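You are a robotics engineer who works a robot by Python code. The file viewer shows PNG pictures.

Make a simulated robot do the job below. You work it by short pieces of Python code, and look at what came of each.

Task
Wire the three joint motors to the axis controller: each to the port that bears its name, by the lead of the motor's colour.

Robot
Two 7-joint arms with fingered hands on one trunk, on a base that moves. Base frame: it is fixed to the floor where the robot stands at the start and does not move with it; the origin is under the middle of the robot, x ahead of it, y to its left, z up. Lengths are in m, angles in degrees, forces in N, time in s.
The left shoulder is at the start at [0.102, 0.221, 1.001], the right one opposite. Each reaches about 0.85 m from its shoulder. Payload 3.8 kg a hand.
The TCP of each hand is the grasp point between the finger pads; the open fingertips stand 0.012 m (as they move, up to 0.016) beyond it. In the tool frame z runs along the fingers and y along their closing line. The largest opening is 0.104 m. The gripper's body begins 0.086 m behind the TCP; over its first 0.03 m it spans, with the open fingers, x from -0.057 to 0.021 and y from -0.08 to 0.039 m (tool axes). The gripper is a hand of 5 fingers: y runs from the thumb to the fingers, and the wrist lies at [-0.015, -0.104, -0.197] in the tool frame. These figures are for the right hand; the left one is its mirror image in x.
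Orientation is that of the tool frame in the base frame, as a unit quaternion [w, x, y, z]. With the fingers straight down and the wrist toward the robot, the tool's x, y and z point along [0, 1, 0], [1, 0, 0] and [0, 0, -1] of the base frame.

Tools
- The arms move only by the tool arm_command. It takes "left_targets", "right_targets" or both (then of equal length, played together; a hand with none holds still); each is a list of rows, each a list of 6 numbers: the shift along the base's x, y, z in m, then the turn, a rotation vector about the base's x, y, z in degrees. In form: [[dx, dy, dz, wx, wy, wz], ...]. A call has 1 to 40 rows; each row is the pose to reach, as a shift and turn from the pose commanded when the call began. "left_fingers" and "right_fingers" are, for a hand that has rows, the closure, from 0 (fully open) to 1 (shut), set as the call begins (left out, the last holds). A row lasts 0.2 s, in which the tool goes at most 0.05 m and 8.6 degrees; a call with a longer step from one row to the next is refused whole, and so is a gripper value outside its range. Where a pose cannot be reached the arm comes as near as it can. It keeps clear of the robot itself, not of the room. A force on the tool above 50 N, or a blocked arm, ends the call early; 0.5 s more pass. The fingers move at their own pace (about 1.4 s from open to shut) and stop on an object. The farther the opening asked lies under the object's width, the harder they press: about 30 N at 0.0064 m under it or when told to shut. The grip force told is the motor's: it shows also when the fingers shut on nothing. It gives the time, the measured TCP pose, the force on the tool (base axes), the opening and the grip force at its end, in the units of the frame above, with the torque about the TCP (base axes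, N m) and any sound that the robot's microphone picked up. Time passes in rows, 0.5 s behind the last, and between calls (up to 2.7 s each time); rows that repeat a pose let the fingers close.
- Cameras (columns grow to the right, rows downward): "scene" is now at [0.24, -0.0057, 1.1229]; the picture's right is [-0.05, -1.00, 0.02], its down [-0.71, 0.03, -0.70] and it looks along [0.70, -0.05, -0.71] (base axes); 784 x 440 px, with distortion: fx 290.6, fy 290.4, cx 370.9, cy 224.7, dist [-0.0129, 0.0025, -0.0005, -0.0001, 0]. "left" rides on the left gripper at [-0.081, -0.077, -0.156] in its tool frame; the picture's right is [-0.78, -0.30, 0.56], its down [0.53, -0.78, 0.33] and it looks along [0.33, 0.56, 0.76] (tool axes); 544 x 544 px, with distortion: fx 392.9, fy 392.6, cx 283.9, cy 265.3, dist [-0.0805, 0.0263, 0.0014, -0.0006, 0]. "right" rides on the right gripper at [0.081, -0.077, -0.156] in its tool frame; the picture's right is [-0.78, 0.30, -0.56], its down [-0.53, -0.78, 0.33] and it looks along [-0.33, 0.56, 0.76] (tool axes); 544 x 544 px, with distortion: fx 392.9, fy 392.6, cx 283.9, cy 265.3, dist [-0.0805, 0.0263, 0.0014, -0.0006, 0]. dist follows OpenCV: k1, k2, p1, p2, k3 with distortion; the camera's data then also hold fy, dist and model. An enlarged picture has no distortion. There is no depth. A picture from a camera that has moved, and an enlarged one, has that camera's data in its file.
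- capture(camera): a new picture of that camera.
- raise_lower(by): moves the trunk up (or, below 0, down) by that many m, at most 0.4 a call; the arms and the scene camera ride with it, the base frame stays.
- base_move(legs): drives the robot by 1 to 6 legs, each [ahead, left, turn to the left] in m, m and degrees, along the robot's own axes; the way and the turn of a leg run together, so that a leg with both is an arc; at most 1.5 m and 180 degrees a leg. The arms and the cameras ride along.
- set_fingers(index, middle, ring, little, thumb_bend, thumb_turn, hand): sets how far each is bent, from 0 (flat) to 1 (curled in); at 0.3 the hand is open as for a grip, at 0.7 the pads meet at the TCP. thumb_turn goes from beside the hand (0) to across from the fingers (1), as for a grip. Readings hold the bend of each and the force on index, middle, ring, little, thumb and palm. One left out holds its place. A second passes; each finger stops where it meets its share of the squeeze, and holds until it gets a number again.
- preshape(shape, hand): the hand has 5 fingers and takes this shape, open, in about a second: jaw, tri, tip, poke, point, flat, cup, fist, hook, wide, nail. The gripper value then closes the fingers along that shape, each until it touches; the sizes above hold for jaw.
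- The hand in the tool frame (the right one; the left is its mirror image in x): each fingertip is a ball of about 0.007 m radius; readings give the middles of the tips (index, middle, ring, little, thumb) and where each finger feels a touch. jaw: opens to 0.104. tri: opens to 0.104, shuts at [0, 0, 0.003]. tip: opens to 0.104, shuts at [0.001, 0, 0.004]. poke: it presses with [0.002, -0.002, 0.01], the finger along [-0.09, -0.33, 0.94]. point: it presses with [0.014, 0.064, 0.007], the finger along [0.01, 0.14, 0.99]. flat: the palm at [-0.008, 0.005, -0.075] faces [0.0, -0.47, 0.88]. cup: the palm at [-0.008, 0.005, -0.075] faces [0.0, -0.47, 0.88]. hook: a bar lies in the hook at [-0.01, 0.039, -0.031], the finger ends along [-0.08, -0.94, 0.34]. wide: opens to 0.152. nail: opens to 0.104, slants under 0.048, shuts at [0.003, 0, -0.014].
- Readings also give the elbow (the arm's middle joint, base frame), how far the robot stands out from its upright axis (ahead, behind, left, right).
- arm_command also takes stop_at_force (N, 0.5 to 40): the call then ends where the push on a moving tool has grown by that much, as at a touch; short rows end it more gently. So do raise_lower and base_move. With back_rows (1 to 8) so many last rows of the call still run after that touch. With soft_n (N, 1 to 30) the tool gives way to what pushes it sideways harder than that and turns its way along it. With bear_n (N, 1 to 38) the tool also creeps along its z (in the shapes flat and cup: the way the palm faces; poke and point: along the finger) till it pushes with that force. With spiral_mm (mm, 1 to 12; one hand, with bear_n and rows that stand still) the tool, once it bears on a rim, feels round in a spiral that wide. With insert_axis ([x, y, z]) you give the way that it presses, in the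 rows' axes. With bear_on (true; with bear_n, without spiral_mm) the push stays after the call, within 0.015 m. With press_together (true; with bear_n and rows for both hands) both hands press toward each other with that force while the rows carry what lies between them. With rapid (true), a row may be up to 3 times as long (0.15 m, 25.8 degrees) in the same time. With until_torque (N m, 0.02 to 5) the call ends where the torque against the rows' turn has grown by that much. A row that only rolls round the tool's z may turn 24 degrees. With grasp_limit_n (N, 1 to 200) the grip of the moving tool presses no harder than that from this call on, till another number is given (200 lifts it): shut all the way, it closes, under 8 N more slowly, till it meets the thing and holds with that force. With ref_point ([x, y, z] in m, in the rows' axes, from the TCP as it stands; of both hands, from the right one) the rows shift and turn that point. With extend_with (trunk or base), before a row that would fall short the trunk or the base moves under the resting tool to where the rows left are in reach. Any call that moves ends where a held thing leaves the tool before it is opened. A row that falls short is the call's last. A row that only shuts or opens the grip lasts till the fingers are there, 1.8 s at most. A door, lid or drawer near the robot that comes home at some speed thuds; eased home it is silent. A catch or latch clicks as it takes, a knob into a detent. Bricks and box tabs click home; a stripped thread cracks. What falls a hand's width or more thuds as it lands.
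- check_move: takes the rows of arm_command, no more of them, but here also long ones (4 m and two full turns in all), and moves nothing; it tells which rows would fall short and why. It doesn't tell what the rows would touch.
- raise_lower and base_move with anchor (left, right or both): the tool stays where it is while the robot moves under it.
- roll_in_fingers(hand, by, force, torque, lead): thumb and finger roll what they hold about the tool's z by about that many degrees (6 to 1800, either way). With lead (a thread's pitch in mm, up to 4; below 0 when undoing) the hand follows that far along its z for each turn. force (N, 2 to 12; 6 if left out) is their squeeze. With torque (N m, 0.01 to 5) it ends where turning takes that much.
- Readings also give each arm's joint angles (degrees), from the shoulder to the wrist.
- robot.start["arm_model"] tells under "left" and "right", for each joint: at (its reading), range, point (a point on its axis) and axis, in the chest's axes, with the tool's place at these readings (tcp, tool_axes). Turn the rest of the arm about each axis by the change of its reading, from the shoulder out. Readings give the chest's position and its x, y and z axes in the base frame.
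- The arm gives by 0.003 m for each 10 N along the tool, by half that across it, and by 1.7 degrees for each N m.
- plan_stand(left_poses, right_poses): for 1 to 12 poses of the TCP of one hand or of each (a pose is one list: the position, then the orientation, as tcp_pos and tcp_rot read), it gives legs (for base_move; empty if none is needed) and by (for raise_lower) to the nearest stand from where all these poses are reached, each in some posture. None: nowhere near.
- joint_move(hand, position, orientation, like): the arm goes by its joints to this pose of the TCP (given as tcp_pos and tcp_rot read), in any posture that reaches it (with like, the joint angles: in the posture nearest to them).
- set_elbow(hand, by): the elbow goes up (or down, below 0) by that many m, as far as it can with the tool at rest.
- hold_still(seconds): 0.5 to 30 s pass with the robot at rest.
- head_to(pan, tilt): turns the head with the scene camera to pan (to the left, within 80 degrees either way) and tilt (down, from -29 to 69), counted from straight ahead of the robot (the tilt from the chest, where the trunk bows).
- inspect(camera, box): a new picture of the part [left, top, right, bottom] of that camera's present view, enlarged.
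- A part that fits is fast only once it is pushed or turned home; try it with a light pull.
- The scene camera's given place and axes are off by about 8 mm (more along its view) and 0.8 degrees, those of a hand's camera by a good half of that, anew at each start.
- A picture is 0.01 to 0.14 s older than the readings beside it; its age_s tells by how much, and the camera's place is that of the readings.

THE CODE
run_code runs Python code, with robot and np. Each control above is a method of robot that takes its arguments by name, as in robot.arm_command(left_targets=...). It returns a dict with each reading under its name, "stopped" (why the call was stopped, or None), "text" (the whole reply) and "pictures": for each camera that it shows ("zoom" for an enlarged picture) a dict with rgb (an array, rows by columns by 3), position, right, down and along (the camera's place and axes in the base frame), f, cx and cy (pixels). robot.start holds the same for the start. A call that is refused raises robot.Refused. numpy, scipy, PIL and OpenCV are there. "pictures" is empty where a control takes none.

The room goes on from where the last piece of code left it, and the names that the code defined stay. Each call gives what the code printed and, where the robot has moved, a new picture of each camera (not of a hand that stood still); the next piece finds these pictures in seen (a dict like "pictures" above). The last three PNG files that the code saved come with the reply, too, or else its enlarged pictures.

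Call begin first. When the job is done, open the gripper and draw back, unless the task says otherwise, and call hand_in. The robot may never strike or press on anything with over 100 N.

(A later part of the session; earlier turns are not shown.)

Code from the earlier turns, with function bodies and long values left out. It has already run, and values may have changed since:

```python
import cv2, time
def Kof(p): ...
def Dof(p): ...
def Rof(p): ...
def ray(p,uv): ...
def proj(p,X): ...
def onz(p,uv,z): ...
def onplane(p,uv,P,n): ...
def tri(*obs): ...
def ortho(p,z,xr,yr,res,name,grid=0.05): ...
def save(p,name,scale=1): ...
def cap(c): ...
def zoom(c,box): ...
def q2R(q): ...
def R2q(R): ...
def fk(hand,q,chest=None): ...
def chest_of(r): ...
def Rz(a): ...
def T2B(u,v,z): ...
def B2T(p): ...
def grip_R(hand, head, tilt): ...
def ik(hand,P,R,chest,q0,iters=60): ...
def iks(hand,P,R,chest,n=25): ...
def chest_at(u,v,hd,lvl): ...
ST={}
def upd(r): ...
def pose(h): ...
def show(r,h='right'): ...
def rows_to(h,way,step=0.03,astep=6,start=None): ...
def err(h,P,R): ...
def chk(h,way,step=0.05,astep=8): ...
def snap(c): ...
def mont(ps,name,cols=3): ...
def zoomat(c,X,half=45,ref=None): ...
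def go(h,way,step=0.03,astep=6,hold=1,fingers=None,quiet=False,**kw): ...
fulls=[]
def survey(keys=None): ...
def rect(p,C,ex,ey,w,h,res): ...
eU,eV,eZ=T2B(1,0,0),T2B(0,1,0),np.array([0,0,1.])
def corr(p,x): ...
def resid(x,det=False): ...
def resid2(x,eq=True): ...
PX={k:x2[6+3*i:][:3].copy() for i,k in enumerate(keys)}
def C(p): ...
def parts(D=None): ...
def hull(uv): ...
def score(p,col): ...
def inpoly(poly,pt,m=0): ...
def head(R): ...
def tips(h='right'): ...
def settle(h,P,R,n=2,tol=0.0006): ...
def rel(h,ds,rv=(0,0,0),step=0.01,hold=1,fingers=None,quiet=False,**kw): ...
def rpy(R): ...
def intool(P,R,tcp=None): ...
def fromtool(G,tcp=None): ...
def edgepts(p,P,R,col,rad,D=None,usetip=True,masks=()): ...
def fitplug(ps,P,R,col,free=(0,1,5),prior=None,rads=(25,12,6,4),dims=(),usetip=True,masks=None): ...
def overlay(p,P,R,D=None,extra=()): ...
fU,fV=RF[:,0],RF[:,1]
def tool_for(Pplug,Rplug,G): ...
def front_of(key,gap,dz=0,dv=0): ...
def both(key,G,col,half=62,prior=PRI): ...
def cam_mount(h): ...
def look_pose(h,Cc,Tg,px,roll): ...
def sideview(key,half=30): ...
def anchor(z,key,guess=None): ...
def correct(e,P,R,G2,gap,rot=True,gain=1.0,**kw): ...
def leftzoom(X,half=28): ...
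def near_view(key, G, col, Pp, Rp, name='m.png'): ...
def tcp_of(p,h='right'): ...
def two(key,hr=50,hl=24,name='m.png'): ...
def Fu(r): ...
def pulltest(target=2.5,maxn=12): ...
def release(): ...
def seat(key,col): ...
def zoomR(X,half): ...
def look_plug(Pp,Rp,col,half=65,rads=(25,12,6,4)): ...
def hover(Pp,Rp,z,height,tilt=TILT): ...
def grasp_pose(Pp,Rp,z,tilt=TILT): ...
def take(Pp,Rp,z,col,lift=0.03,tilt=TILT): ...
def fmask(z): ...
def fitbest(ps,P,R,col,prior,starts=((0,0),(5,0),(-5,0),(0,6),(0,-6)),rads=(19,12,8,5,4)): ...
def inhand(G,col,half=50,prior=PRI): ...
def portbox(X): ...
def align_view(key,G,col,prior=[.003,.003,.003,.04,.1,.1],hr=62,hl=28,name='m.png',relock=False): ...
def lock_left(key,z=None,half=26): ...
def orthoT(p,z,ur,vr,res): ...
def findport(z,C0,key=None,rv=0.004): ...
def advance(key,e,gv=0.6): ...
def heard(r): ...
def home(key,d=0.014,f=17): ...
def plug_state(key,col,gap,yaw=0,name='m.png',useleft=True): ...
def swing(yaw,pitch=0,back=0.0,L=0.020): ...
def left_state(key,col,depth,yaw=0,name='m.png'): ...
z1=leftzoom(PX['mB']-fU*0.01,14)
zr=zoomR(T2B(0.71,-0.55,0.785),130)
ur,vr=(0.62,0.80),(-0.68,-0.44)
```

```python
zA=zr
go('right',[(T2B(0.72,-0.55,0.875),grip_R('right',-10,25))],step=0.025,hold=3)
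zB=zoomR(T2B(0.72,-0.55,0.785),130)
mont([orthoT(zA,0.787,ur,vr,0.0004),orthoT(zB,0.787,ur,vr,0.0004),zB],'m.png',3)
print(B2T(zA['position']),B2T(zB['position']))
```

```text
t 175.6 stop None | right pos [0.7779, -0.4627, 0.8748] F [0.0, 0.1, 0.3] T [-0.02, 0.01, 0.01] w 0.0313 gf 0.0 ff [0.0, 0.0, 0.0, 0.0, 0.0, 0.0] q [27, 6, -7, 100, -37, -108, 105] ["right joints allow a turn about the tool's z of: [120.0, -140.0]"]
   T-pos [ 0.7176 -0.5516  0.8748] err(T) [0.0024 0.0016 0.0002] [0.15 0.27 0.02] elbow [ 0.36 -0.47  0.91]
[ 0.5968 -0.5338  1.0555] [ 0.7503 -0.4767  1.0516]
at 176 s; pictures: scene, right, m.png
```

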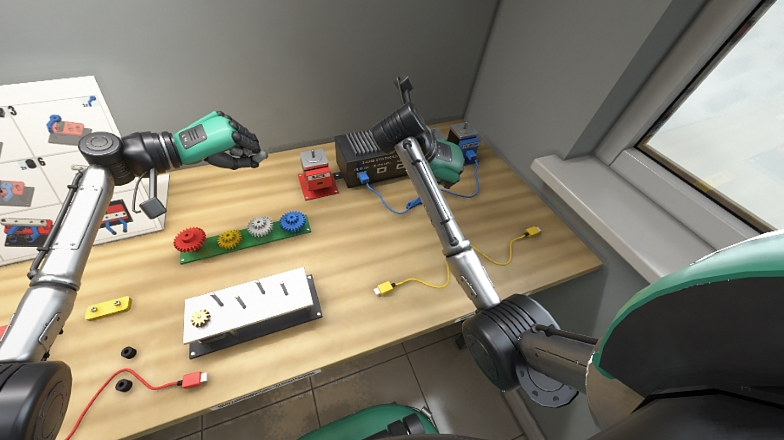

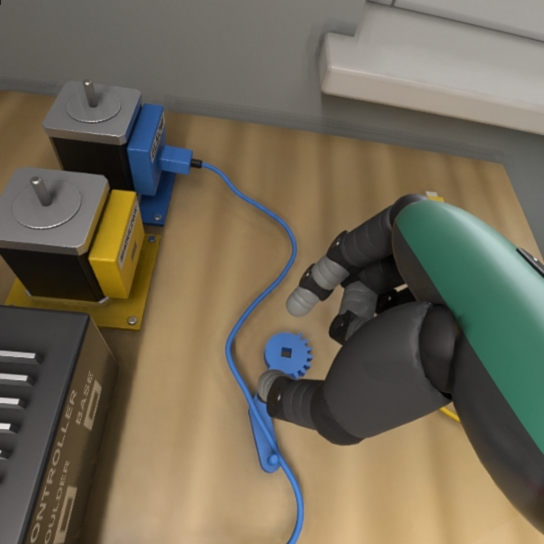

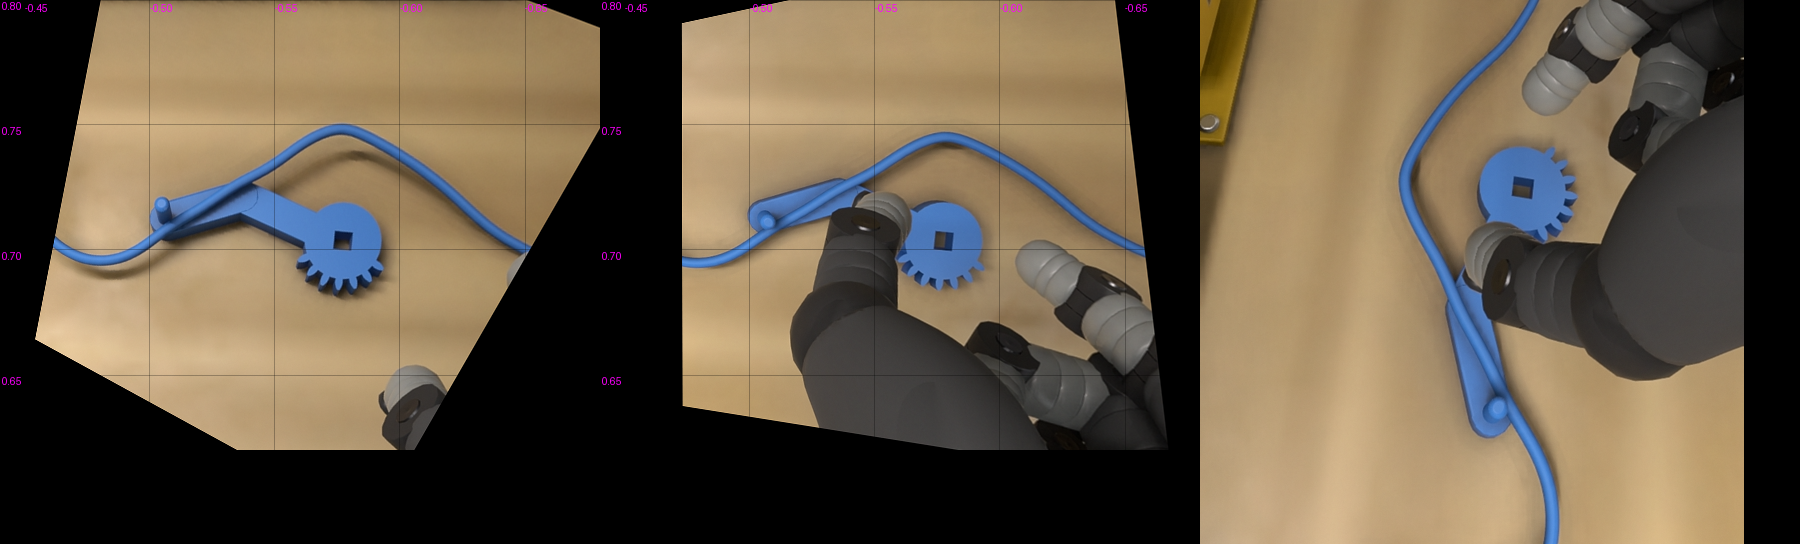

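```python
Rc=grip_R('right',96.8,15)
go('right',[(T2B(0.73,-0.57,0.875),grip_R('right',45,20)),(T2B(0.7455,-0.578,0.85),Rc)],step=0.025,astep=7,hold=2,fingers=0.86)
go('right',[(T2B(0.7455,-0.578,0.812),Rc)],step=0.01,hold=3)
print(ST['right_fingertips'],ST['right_grip_width'])
zr=zoomR(T2B(0.735,-0.57,0.79),80)
im=np.ascontiguousarray(zr['rgb']).copy();Pt,Rt=zr['tcp']
for f in np.array(ST['right_fingertips'])[[0,4]]:
    X=Pt+Rt@f;X[2]=0.7915;cv2.circle(im,tuple(proj(zr,X).astype(int).tolist()),6,(0,255,0),1)
mont([im],'m.png')
```

```text
t 179.3 stop None | right pos [0.8073, -0.4882, 0.8506] F [0.6, 0.8, 0.0] T [0.02, 0.02, 0.0] w 0.0148 gf 0.0 ff [0.0, 0.0, 0.0, 0.0, 0.1, 0.1] q [23, 38, 2, 90, 52, -70, 3] ["right joints allow a turn about the tool's z of: [100.0, -80.0]"]
   T-pos [ 0.7438 -0.5804  0.8506] err(T) [ 0.0017  0.0024 -0.0006] [-0.3 -0.1  0. ] elbow [ 0.32 -0.62  0.96]
t 180.8 stop None | right pos [0.8075, -0.4869, 0.8104] F [-0.2, 0.1, 0.4] T [0.01, -0.02, 0.01] w 0.0148 gf 0.2 ff [0.0, 0.0, 0.1, 0.1, 0.0, 0.0] q [20, 36, 1, 87, 51, -65, 0] ["right joints allow a turn about the tool's z of: [140.0, -70.0]"]
   T-pos [ 0.7442 -0.5791  0.8104] err(T) [0.0013 0.0011 0.0016] [-0.4   0.13  0.03] elbow [ 0.31 -0.61  0.95]
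[[0.0015, 0.0143, 0.0044], [-0.0088, -0.0045, -0.0469], [-0.0245, -0.0077, -0.0541], [-0.0358, -0.0076, -0.0631], [0.0002, -0.0157, 0.0022]] 0.0148
at 181 s; pictures: scene, right, m.png
```

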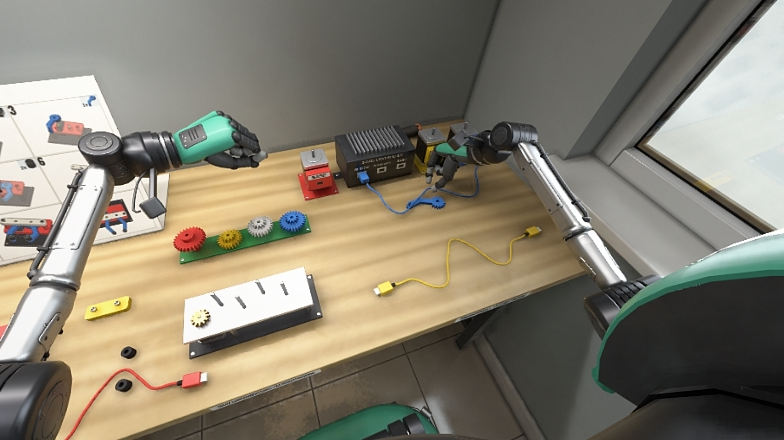

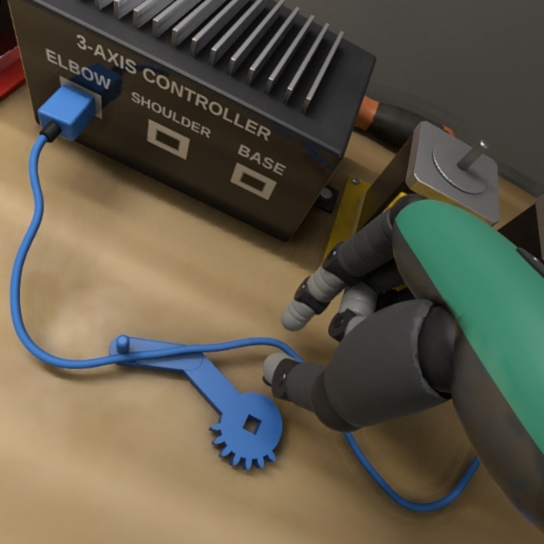

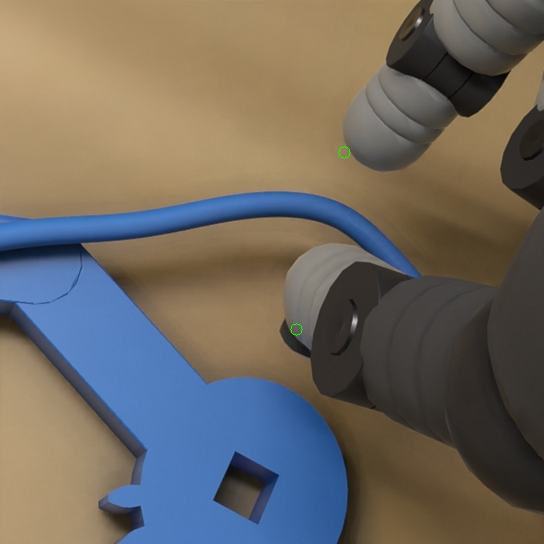

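```python
rel('right',T2B(0.004,0.001,-0.010),hold=1,quiet=True)
r=rel('right',[0,0,-0.010],step=0.001,stop_at_force=1.5);print(r.get('right_touch'))
r=rel('right',[0,0,0.001],hold=6,fingers=1.0,grasp_limit_n=5);print(r.get('right_touch'),r['right_fingertips'])
z0=zoomR(T2B(0.725,-0.55,0.79),120)
r=rel('right',T2B(-0.003,0.003,0.03),step=0.005,hold=3)
z1=zoomR(T2B(0.725,-0.55,0.79),120);mont([z0,z1],'m.png')
```

```text
t 184.3 stop None | right pos [0.8111, -0.485, 0.793] F [0.6, 0.1, 1.3] T [0.02, 0.0, 0.0] w 0.0149 gf 0.1 ff [0.1, 0.1, 0.0, 0.0, 0.9, 0.0] q [21, 35, 0, 84, 51, -63, -1] ["right joints allow a turn about the tool's z of: [130.0, -70.0]"]
   T-pos [ 0.748  -0.5776  0.793 ] F(T) [0.6 0.  1.3]
[None, None, None, None, [-0.0054, -0.0173, 0.0109]]
t 186.2 stop None | right pos [0.8114, -0.4847, 0.7943] F [-0.5, 0.1, 0.4] T [0.04, 0.01, 0.04] w 0.0 gf 5.0 ff [0.0, 0.0, 0.0, 0.0, 0.0, 0.0] q [21, 35, 0, 84, 51, -63, -1] ["right joints allow a turn about the tool's z of: [130.0, -70.0]"]
   T-pos [ 0.7483 -0.5774  0.7943] F(T) [ 0.  -0.1 -0.2]
None [[0.0022, 0.0066, 0.005], [-0.0086, -0.0042, -0.0538], [-0.0252, -0.0069, -0.0597], [-0.036, -0.008, -0.0662], [0.0003, -0.0077, 0.0044]]
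t 188.3 stop None | right pos [0.8066, -0.4816, 0.8221] F [-0.7, 0.3, 0.6] T [0.02, 0.02, 0.0] w 0.0 gf 4.3 ff [0.0, 0.1, 0.0, 0.1, 0.1, 0.1] q [21, 37, 1, 88, 51, -67, 2] ["right joints allow a turn about the tool's z of: [110.0, -80.0]"]
   T-pos [ 0.7439 -0.5737  0.8221] F(T) [-0.  -0.3 -0.4]
at 188 s; pictures: scene, right, m.png
```

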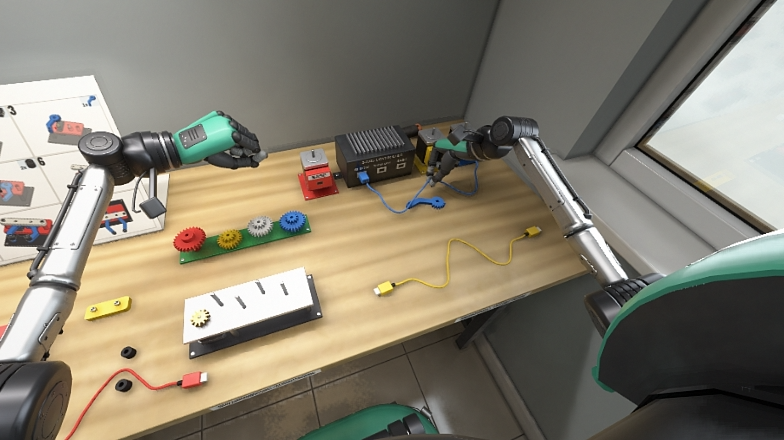

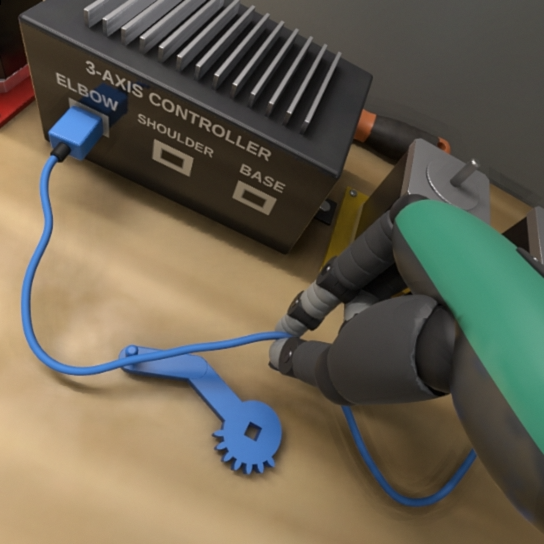

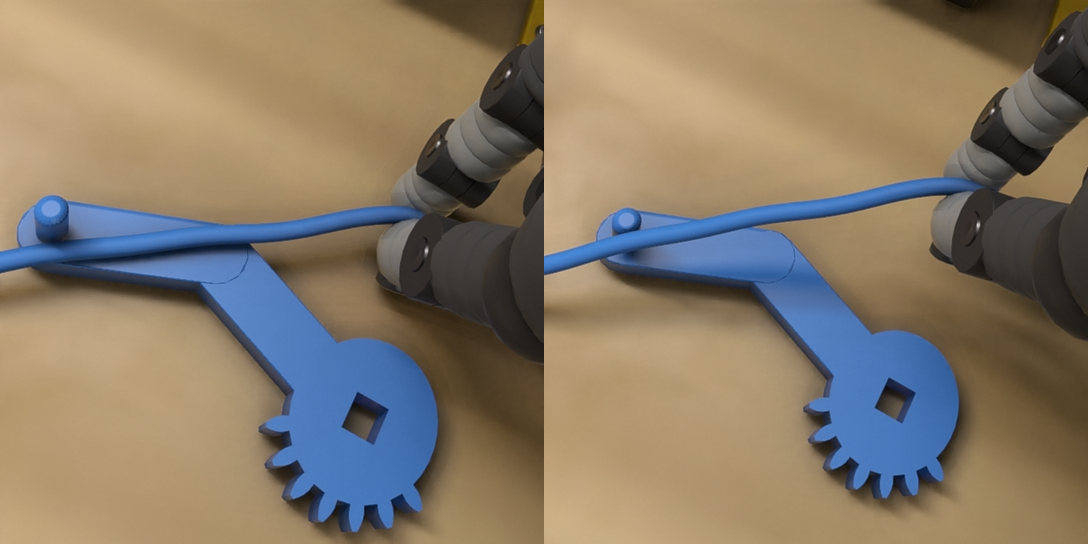

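```python
r=rel('right',T2B(-0.003,0.008,0.03),step=0.005,hold=3)
z1=zoomR(T2B(0.725,-0.53,0.80),120);zl=leftzoom(T2B(0.715,-0.52,0.80),50);mont([z1,zl],'m.png')
```

```text
t 190.4 stop None | right pos [0.803, -0.4759, 0.8531] F [0.1, 0.0, 1.2] T [0.0, -0.02, 0.03] w 0.0 gf 5.3 ff [0.0, 0.0, 0.1, 0.1, 0.0, 0.0] q [21, 38, 2, 93, 51, -70, 5] ["right joints allow a turn about the tool's z of: [90.0, -90.0]"]
   T-pos [ 0.741  -0.5676  0.8531] F(T) [ 0.2 -0.2 -0. ]
at 190 s; pictures: scene, right, m.png
```

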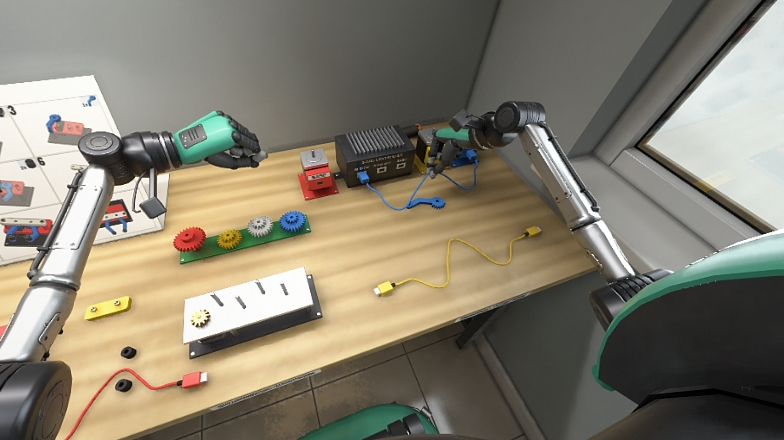

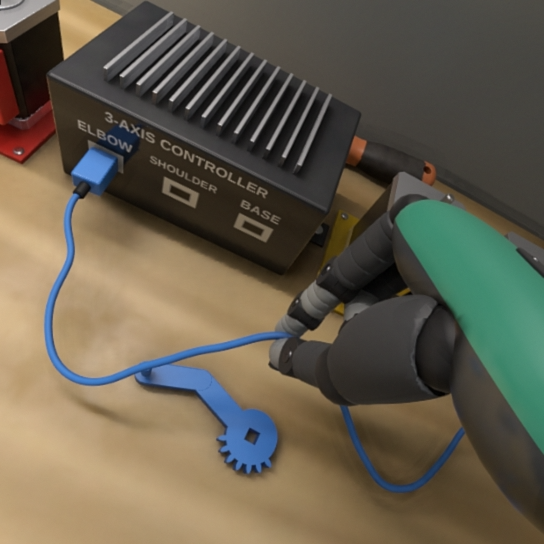

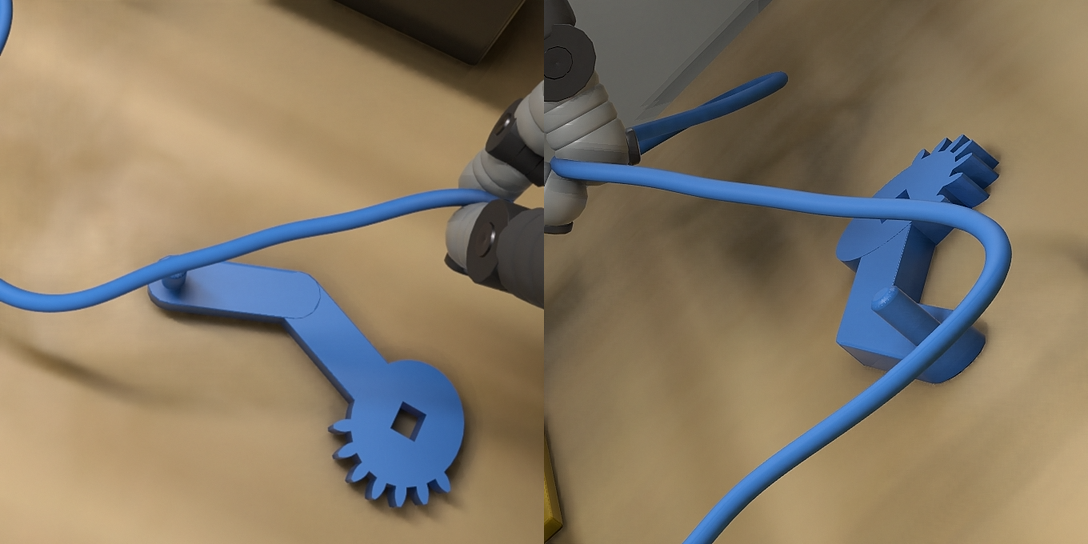

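```python
r=rel('right',T2B(0.032,-0.018,0.0),rv=-15*eV,step=0.005,hold=2,stop_at_force=3)
z0=zoomR(T2B(0.725,-0.53,0.80),120)
r=rel('right',T2B(0,0,-0.03),step=0.005,hold=2,stop_at_force=3)
z1=zoomR(T2B(0.725,-0.53,0.80),120);zl=leftzoom(T2B(0.715,-0.52,0.80),50);mont([z0,z1,zl],'m.png')
```

```text
t 192.9 stop None | right pos [0.8371, -0.4897, 0.8532] F [-0.4, -0.1, -0.6] T [0.0, -0.01, 0.01] w 0.0 gf 5.4 ff [0.0, 0.1, 0.0, 0.0, 0.0, 0.0] q [18, 35, 6, 90, 54, -54, -6] ["right joints allow a turn about the tool's z of: [170.0, -90.0]"]
   T-pos [ 0.7732 -0.5854  0.8532] F(T) [-0.   0.4 -0.4]
t 194.7 stop None | right pos [0.8374, -0.4898, 0.8231] F [0.0, 0.4, -0.7] T [0.0, 0.01, -0.03] w 0.0 gf 4.7 ff [0.0, 0.1, 0.0, 0.1, 0.0, 0.0] q [17, 34, 5, 87, 55, -51, -9] ["right joints allow a turn about the tool's z of: [160.0, -80.0]"]
   T-pos [ 0.7735 -0.5855  0.8231] F(T) [ 0.1 -0.5 -0.2]
at 195 s; pictures: scene, right, m.png
```

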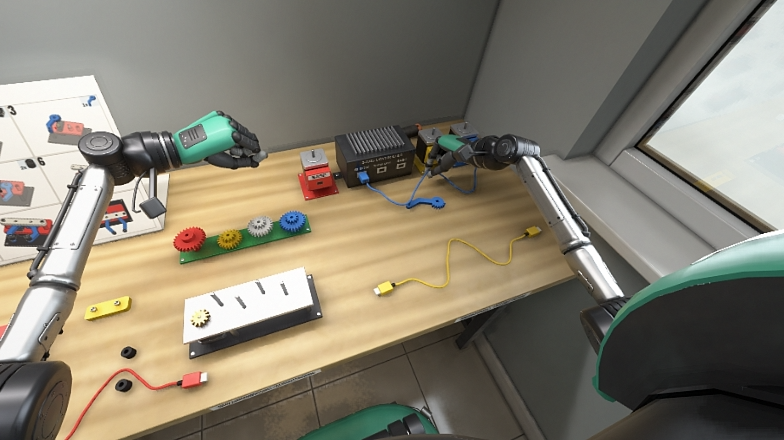

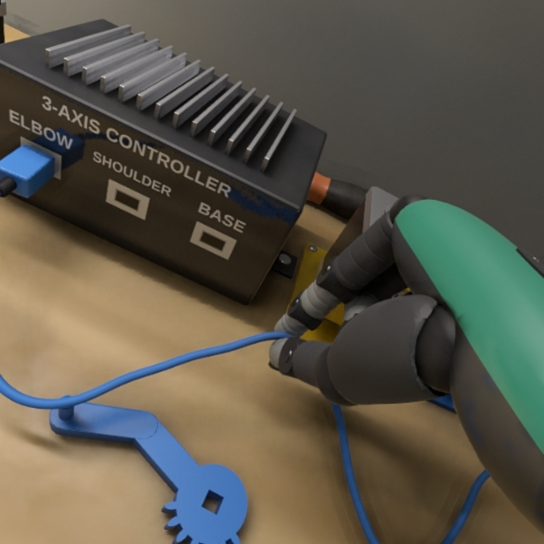

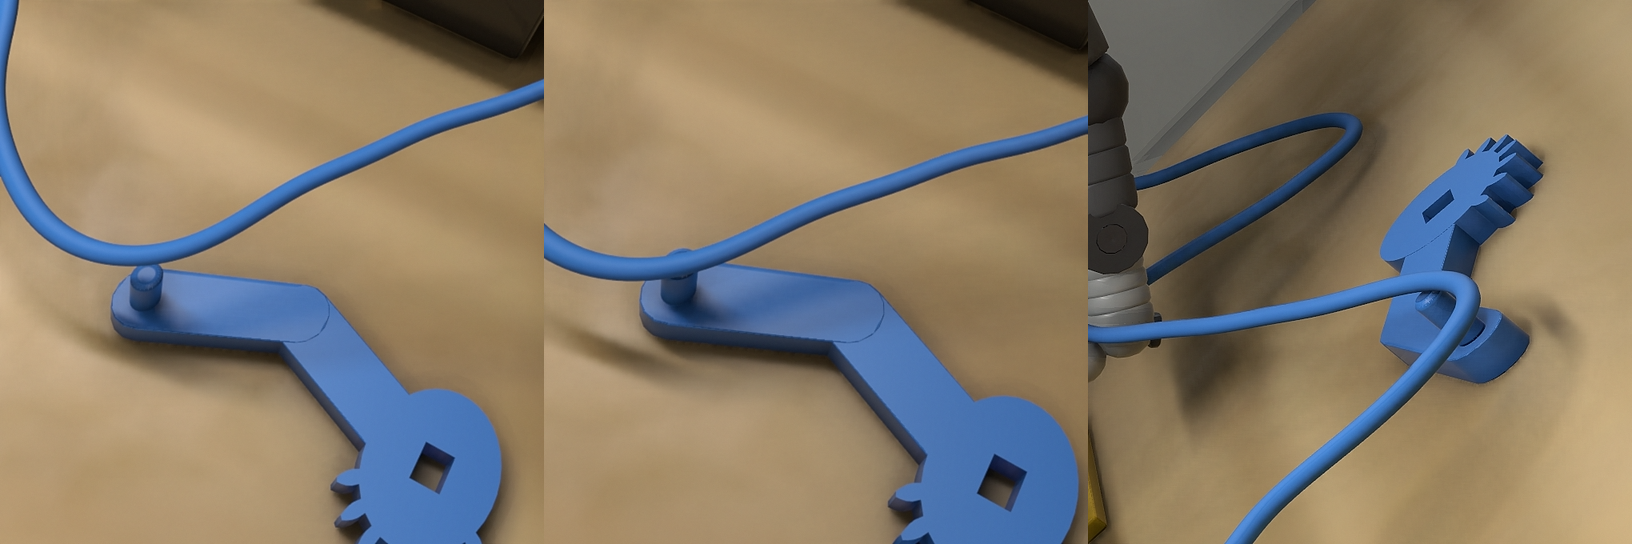

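```python
r=rel('right',[T2B(0,0,0.012),T2B(0.0,0.05,0.012)],step=0.005,hold=2,stop_at_force=3)
z0=zoomR(T2B(0.725,-0.51,0.80),120);zl=leftzoom(T2B(0.715,-0.50,0.80),60);mont([z0,zl],'m.png')
```

```text
t 197.9 stop None | right pos [0.8307, -0.4408, 0.8349] F [-0.3, 0.2, -0.3] T [0.0, 0.0, 0.02] w 0.0 gf 4.5 ff [0.0, 0.0, 0.0, 0.0, 0.0, 0.0] q [16, 31, 2, 94, 46, -52, 0] ["right joints allow a turn about the tool's z of: [180.0, -110.0]"]
   T-pos [ 0.7727 -0.5361  0.8349] F(T) [-0.1  0.4 -0.2]
at 198 s; pictures: scene, right, m.png
```

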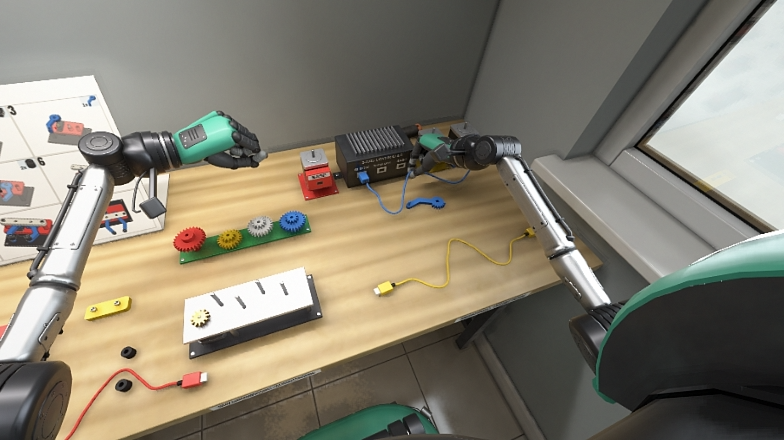

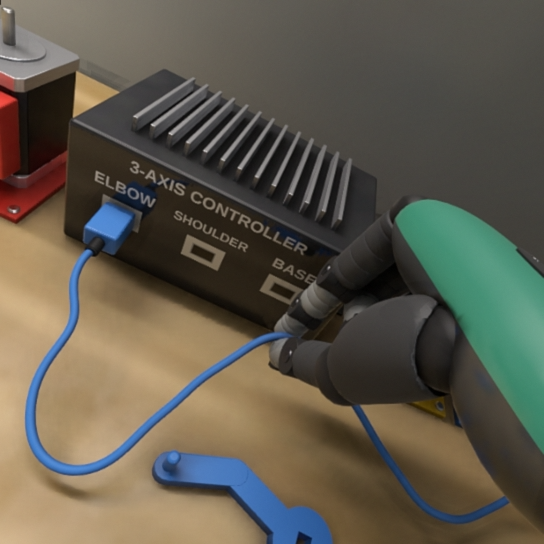

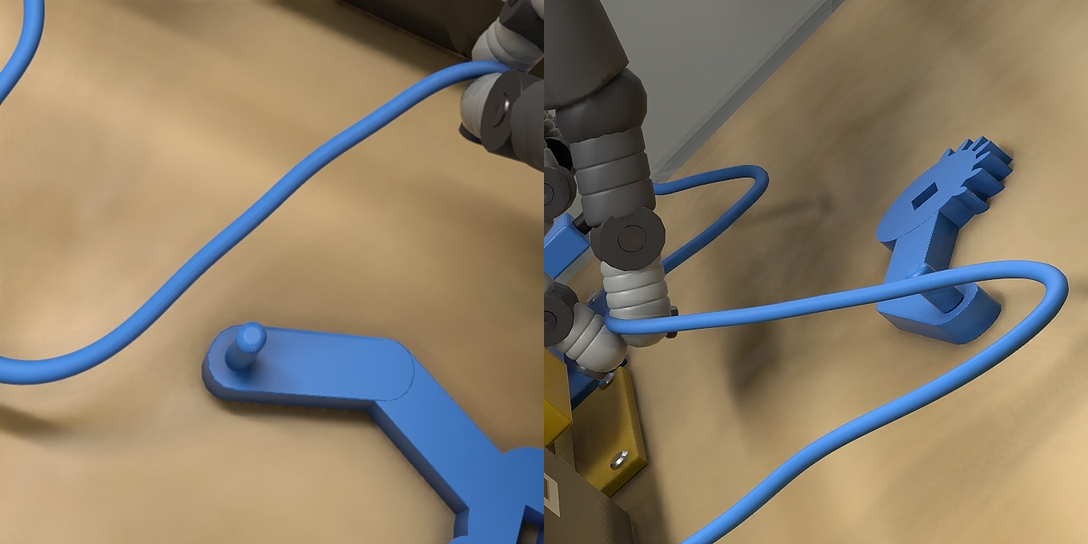

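```python
r=rel('right',T2B(-0.006,0,-0.038),step=0.004,hold=1,stop_at_force=2)
z0=zoomR(T2B(0.725,-0.51,0.79),120)
r=rel('right',[0,0,0.001],hold=4,fingers=0.78)
r=rel('right',[T2B(0,0,0.02),T2B(-0.01,0,0.06)],step=0.008,hold=2)
z1=zoomR(T2B(0.715,-0.53,0.79),140);mont([z0,z1],'m.png')
```

```text
t 200.3 stop None | right pos [0.8252, -0.4395, 0.7976] F [-0.2, -0.2, -0.6] T [0.0, -0.03, -0.03] w 0.0 gf 5.1 ff [0.0, 0.1, 0.0, 0.1, 0.0, 0.1] q [14, 29, 1, 91, 47, -47, -4] ["right joints allow a turn about the tool's z of: [170.0, -100.0]"]
   T-pos [ 0.7674 -0.5341  0.7976] F(T) [-0.2 -0.2 -0.6]
t 201.7 stop None | right pos [0.8242, -0.44, 0.7973] F [0.2, -0.2, 0.7] T [0.01, 0.0, 0.02] w 0.0211 gf 0.1 ff [0.0, 0.0, 0.0, 0.0, 0.5, 0.0] q [14, 29, 2, 91, 47, -48, -4] ["right joints allow a turn about the tool's z of: [170.0, -100.0]"]
   T-pos [ 0.7663 -0.5345  0.7973] F(T) [ 0.1 -0.3  0.1]
t 204.0 stop None | right pos [0.8153, -0.442, 0.857] F [-0.6, 0.2, 0.4] T [0.0, 0.05, -0.03] w 0.0217 gf 0.1 ff [0.1, 0.1, 0.1, 0.0, 0.0, 0.1] q [14, 32, 4, 100, 46, -55, 3] ["right joints allow a turn about the tool's z of: [210.0, -160.0]"]
   T-pos [ 0.7572 -0.5354  0.857 ] F(T) [ 0.1 -0.3 -0. ]
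at 204 s; pictures: scene, right, m.png
```

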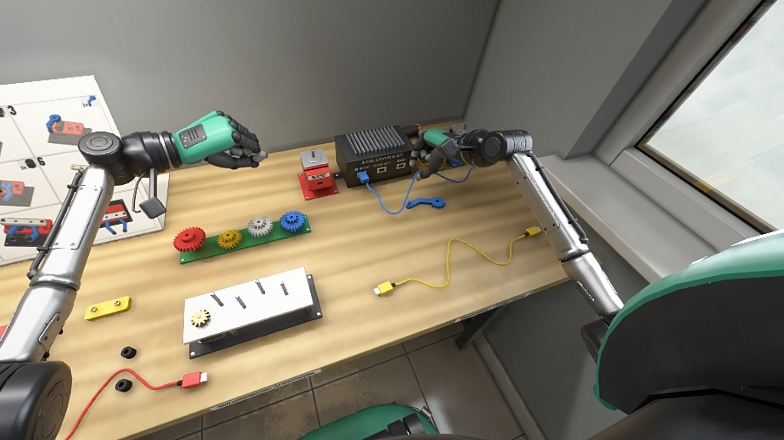

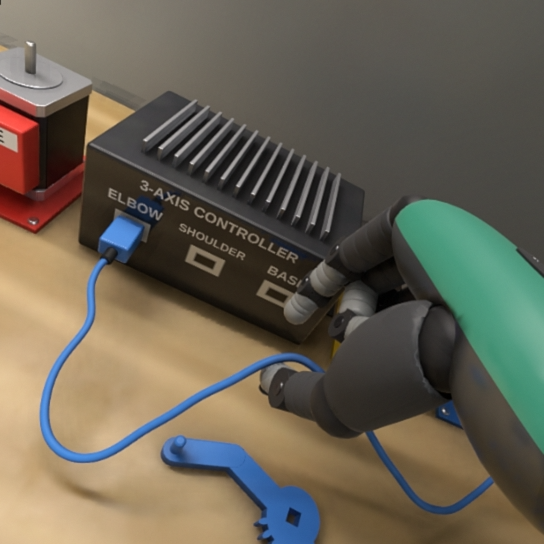

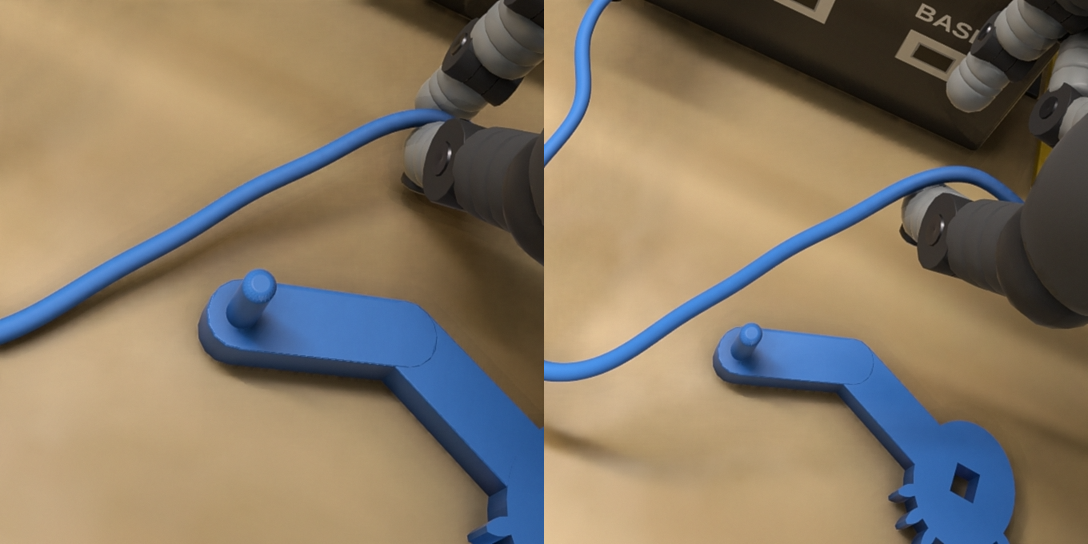

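```python
r=rel('right',T2B(0.004,0.012,-0.035),rv=15*eV,step=0.006,hold=1,stop_at_force=3)
r=rel('right',T2B(0.0,0.0,-0.008),rv=12*eV,step=0.006,hold=3,stop_at_force=3,fingers=0.68)
z0=zoomR(T2B(0.725,-0.51,0.79),120)
r=rel('right',[T2B(-0.008,0,0.012),T2B(-0.02,0,0.04)],step=0.008,hold=2)
z1=zoomR(T2B(0.715,-0.53,0.79),140);mont([z0,z1],'m.png')
```

```text
t 206.2 stop None | right pos [0.8181, -0.4306, 0.8222] F [0.1, -0.4, 0.0] T [-0.02, -0.01, 0.03] w 0.0217 gf 0.0 ff [0.0, 0.0, 0.0, 0.1, 0.0, 0.1] q [25, 32, -4, 89, 44, -68, 7] ["right joints allow a turn about the tool's z of: [140.0, -80.0]"]
   T-pos [ 0.7614 -0.5244  0.8222] F(T) [ 0.1 -0.4  0. ]
t 207.7 stop None | right pos [0.818, -0.4293, 0.8145] F [0.2, -0.3, -0.5] T [-0.04, 0.02, 0.01] w 0.0304 gf 0.0 ff [0.0, 0.0, 0.1, 0.1, 0.1, 0.0] q [34, 31, -9, 79, 44, -78, 8] ["right joints allow a turn about the tool's z of: [110.0, -60.0]"]
   T-pos [ 0.7614 -0.5231  0.8145] F(T) [-0.1 -0.  -0.3]
t 209.4 stop None | right pos [0.7985, -0.4302, 0.8561] F [-0.6, 0.4, 0.6] T [0.0, -0.02, -0.01] w 0.0304 gf 0.1 ff [0.1, 0.0, 0.0, 0.0, 0.0, 0.0] q [32, 34, -6, 88, 46, -84, 12] ["right joints allow a turn about the tool's z of: [120.0, -80.0]"]
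   T-pos [ 0.7419 -0.5217  0.8561] F(T) [-0.2 -0.2 -0.2]
at 210 s; pictures: scene, right, m.png
```

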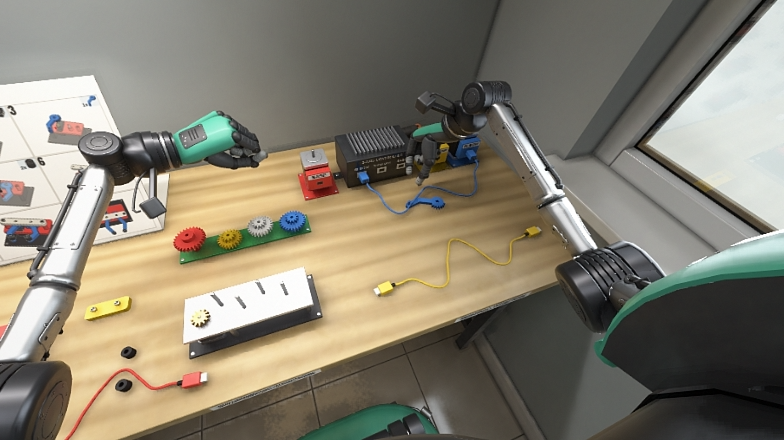

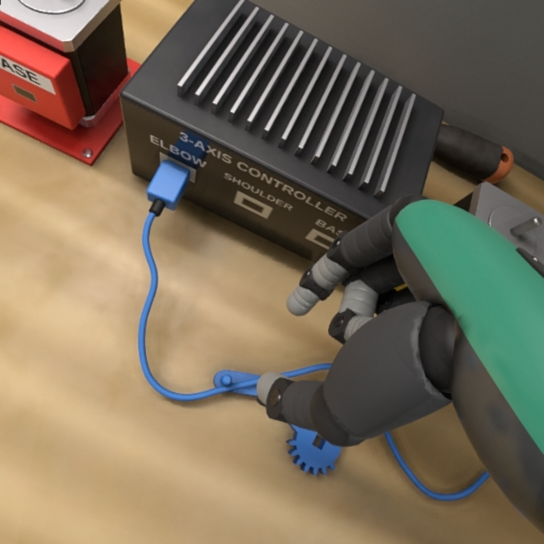

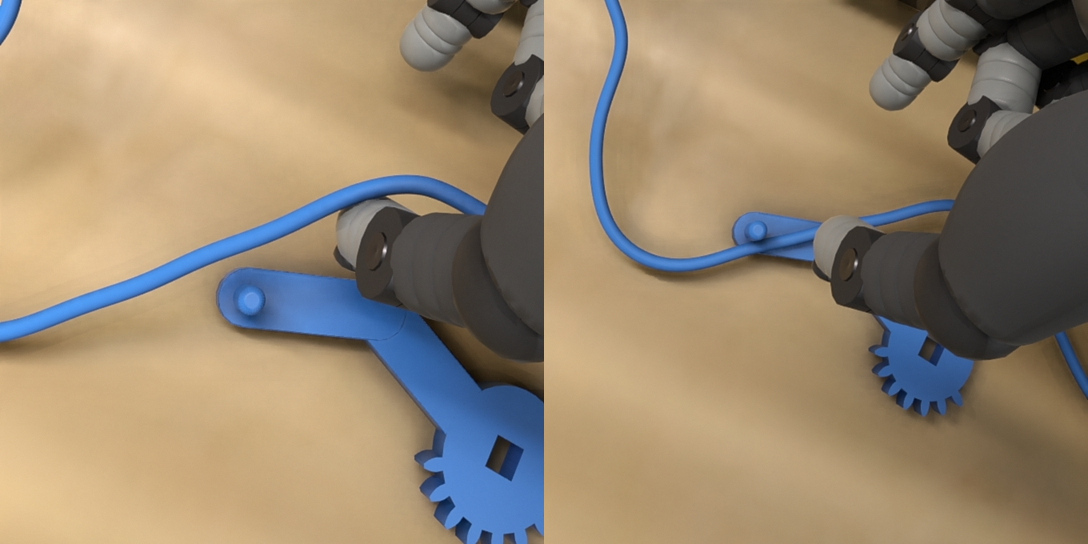

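```python
go('right',[(T2B(0.749,-0.577,0.85),Rc),(T2B(0.749,-0.577,0.812),Rc)],step=0.012,hold=3,fingers=0.86)
def markpinch(zr,zz):
    im=np.ascontiguousarray(zr['rgb']).copy();Pt,Rt=zr['tcp']
    for f in np.array(ST['right_fingertips'])[[0,4]]:
        X=Pt+Rt@f;X[2]=zz;cv2.circle(im,tuple(proj(zr,X).astype(int).tolist()),6,(0,255,0),1)
    return im
zr=zoomR(T2B(0.735,-0.55,0.79),100);mont([markpinch(zr,0.7915)],'m.png')
```

```text
t 212.0 stop None | right pos [0.8097, -0.4842, 0.8122] F [0.6, 0.4, -0.4] T [0.01, 0.01, -0.03] w 0.0136 gf 0.1 ff [0.0, 0.1, 0.0, 0.0, 0.0, 0.0] q [21, 35, 2, 86, 50, -66, 0] ["right joints allow a turn about the tool's z of: [140.0, -70.0]"]
   T-pos [ 0.7467 -0.5767  0.8122] err(T) [ 0.0023 -0.0003 -0.0002] [-0.14 -0.12  0.16] elbow [ 0.32 -0.61  0.95]
at 212 s; pictures: scene, right, m.png
```

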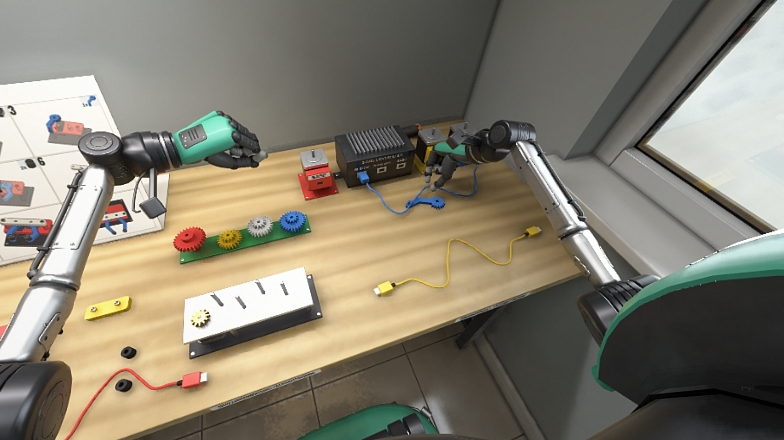

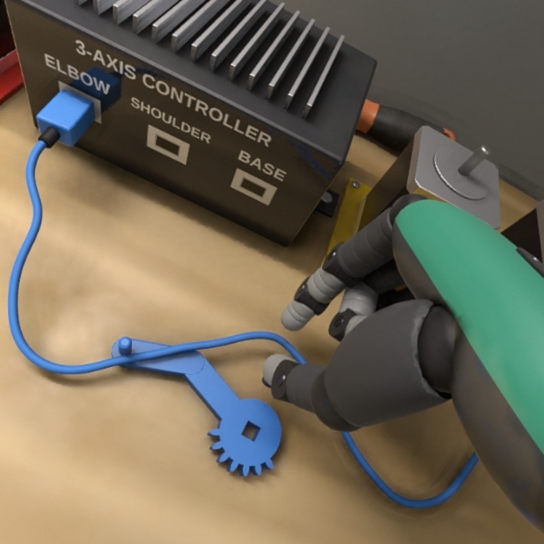

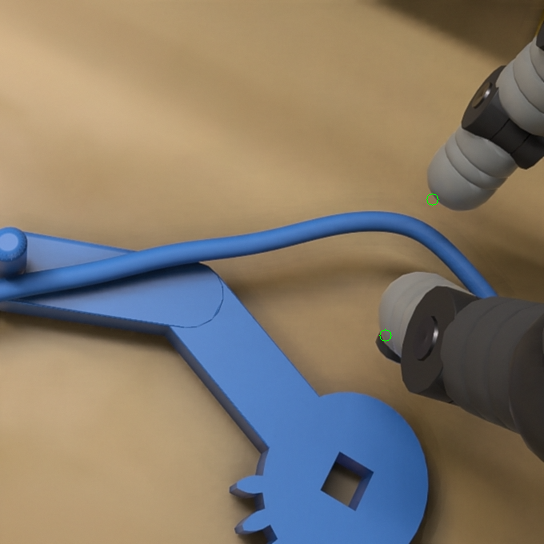

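```python
rel('right',T2B(0.008,0.002,-0.0),hold=1,quiet=True)
r=rel('right',[0,0,-0.010],step=0.005,hold=1,quiet=True)
r=rel('right',[0,0,-0.0095],step=0.001,stop_at_force=1.5)
r=rel('right',[0,0,0.001],hold=6,fingers=1.0,grasp_limit_n=5)
r=rel('right',T2B(-0.003,0.006,0.055),step=0.005,hold=2)
z0=zoomR(T2B(0.725,-0.53,0.80),120)
r=rel('right',T2B(0.02,0.038,0.0),rv=-8*eV,step=0.005,hold=2,stop_at_force=3)
r=rel('right',T2B(-0.003,0,-0.052),step=0.004,hold=1,stop_at_force=2)
z1=zoomR(T2B(0.725,-0.52,0.79),120);mont([z0,z1],'m.png')
```

```text
t 216.1 stop None | right pos [0.8185, -0.4813, 0.7933] F [0.0, 0.6, -0.1] T [0.02, 0.02, -0.03] w 0.0136 gf 0.0 ff [0.0, 0.0, 0.0, 0.0, 0.2, 0.0] q [23, 33, 0, 82, 49, -64, -2] ["right joints allow a turn about the tool's z of: [130.0, -70.0]"]
   T-pos [ 0.7558 -0.5748  0.7933] F(T) [ 0.1  0.6 -0.1]
t 218.0 stop None | right pos [0.8183, -0.4831, 0.7941] F [-0.4, 0.0, 0.1] T [-0.01, 0.01, 0.01] w 0.0 gf 5.1 ff [0.0, 0.0, 0.0, 0.0, 0.0, 0.1] q [23, 34, 0, 82, 49, -64, -2] ["right joints allow a turn about the tool's z of: [130.0, -70.0]"]
   T-pos [ 0.7553 -0.5766  0.7941] F(T) [-0.   0.2 -0.1]
t 220.9 stop None | right pos [0.8152, -0.4788, 0.8482] F [0.1, 0.0, 0.1] T [0.02, 0.0, 0.01] w 0.0 gf 5.3 ff [0.0, 0.0, 0.0, 0.0, 0.0, 0.0] q [24, 36, 1, 89, 50, -71, 3] ["right joints allow a turn about the tool's z of: [100.0, -80.0]"]
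   T-pos [ 0.7528 -0.572   0.8482] F(T) [ 0.7  0.  -0.1]
t 223.3 stop None | right pos [0.8304, -0.4382, 0.8487] F [0.4, -0.4, -0.4] T [0.02, -0.02, 0.0] w 0.0 gf 4.8 ff [0.0, 0.0, 0.0, 0.1, 0.0, 0.1] q [22, 32, 0, 93, 45, -62, 4] ["right joints allow a turn about the tool's z of: [150.0, -100.0]"]
   T-pos [ 0.7727 -0.5334  0.8487] F(T) [-0.   0.2  0.1]
t 226.8 stop None | right pos [0.8277, -0.4389, 0.7961] F [0.1, -0.5, 0.2] T [0.01, 0.0, -0.02] w 0.0 gf 4.7 ff [0.0, 0.0, 0.0, 0.1, 0.1, 0.0] q [19, 30, -1, 88, 45, -55, 0] ["right joints allow a turn about the tool's z of: [150.0, -80.0]"]
   T-pos [ 0.7699 -0.5338  0.7961] F(T) [ 0.  -0.5  0.2]
at 227 s; pictures: scene, right, m.png
```

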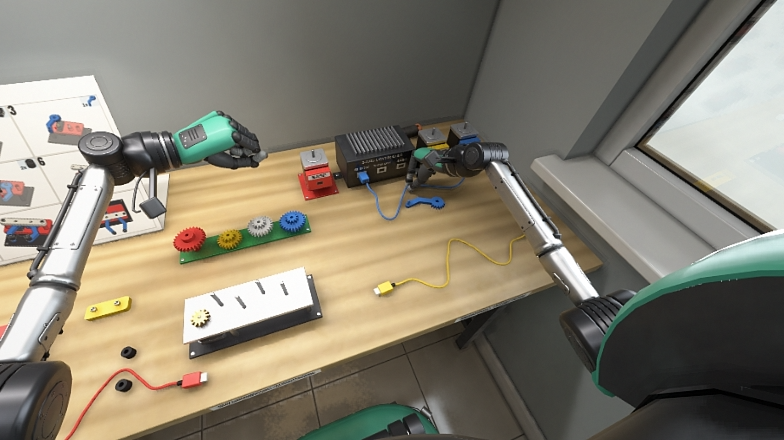

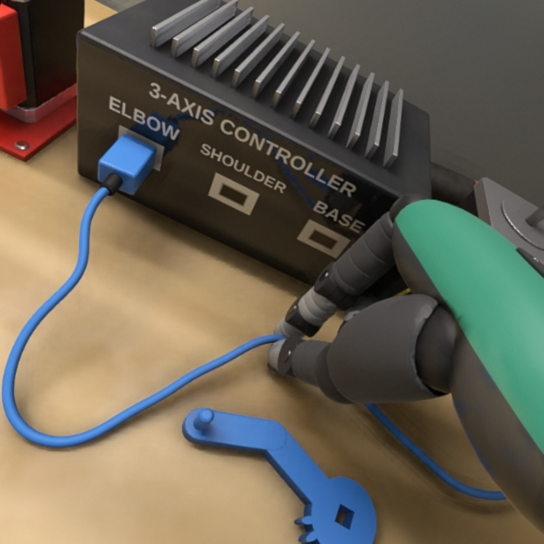

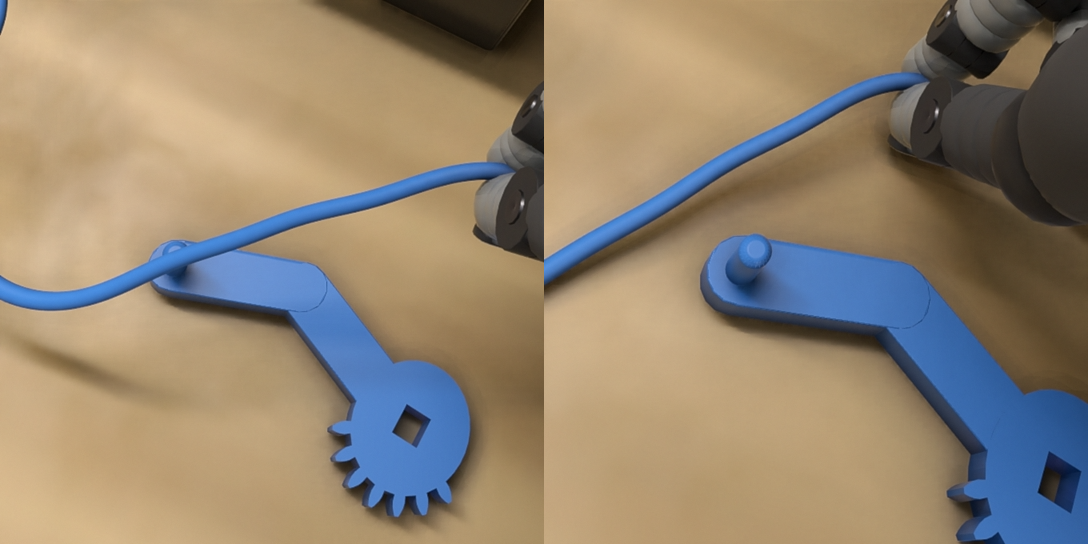

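```python
r=rel('right',T2B(-0.016,-0.04,-0.001),rv=12*eV,step=0.003,hold=2,stop_at_force=3)
z0=zoomR(T2B(0.715,-0.54,0.79),130)
r=rel('right',T2B(-0.002,0,0.0),hold=4,fingers=0.82)
z1=zoomR(T2B(0.715,-0.54,0.79),130);mont([z0,z1],'m.png')
```

```text
t 230.4 stop None | right pos [0.8162, -0.4782, 0.7944] F [0.4, 0.6, 0.1] T [0.04, 0.01, -0.01] w 0.0 gf 5.5 ff [0.0, 0.1, 0.1, 0.0, 0.0, 0.0] q [26, 34, -2, 81, 49, -68, 0] ["right joints allow a turn about the tool's z of: [120.0, -60.0]"]
   T-pos [ 0.7538 -0.5715  0.7944] F(T) [-0.1 -0.3  0.2]
t 231.5 stop None | right pos [0.8135, -0.4796, 0.7955] F [0.1, 0.5, -0.2] T [0.02, -0.04, 0.01] w 0.0196 gf 0.1 ff [0.0, 0.1, 0.0, 0.0, 0.1, 0.0] q [25, 34, -2, 81, 49, -68, 0] ["right joints allow a turn about the tool's z of: [120.0, -60.0]"]
   T-pos [ 0.751  -0.5725  0.7955] F(T) [-0.1  0.  -0.2]
at 232 s; pictures: scene, right, m.png
```

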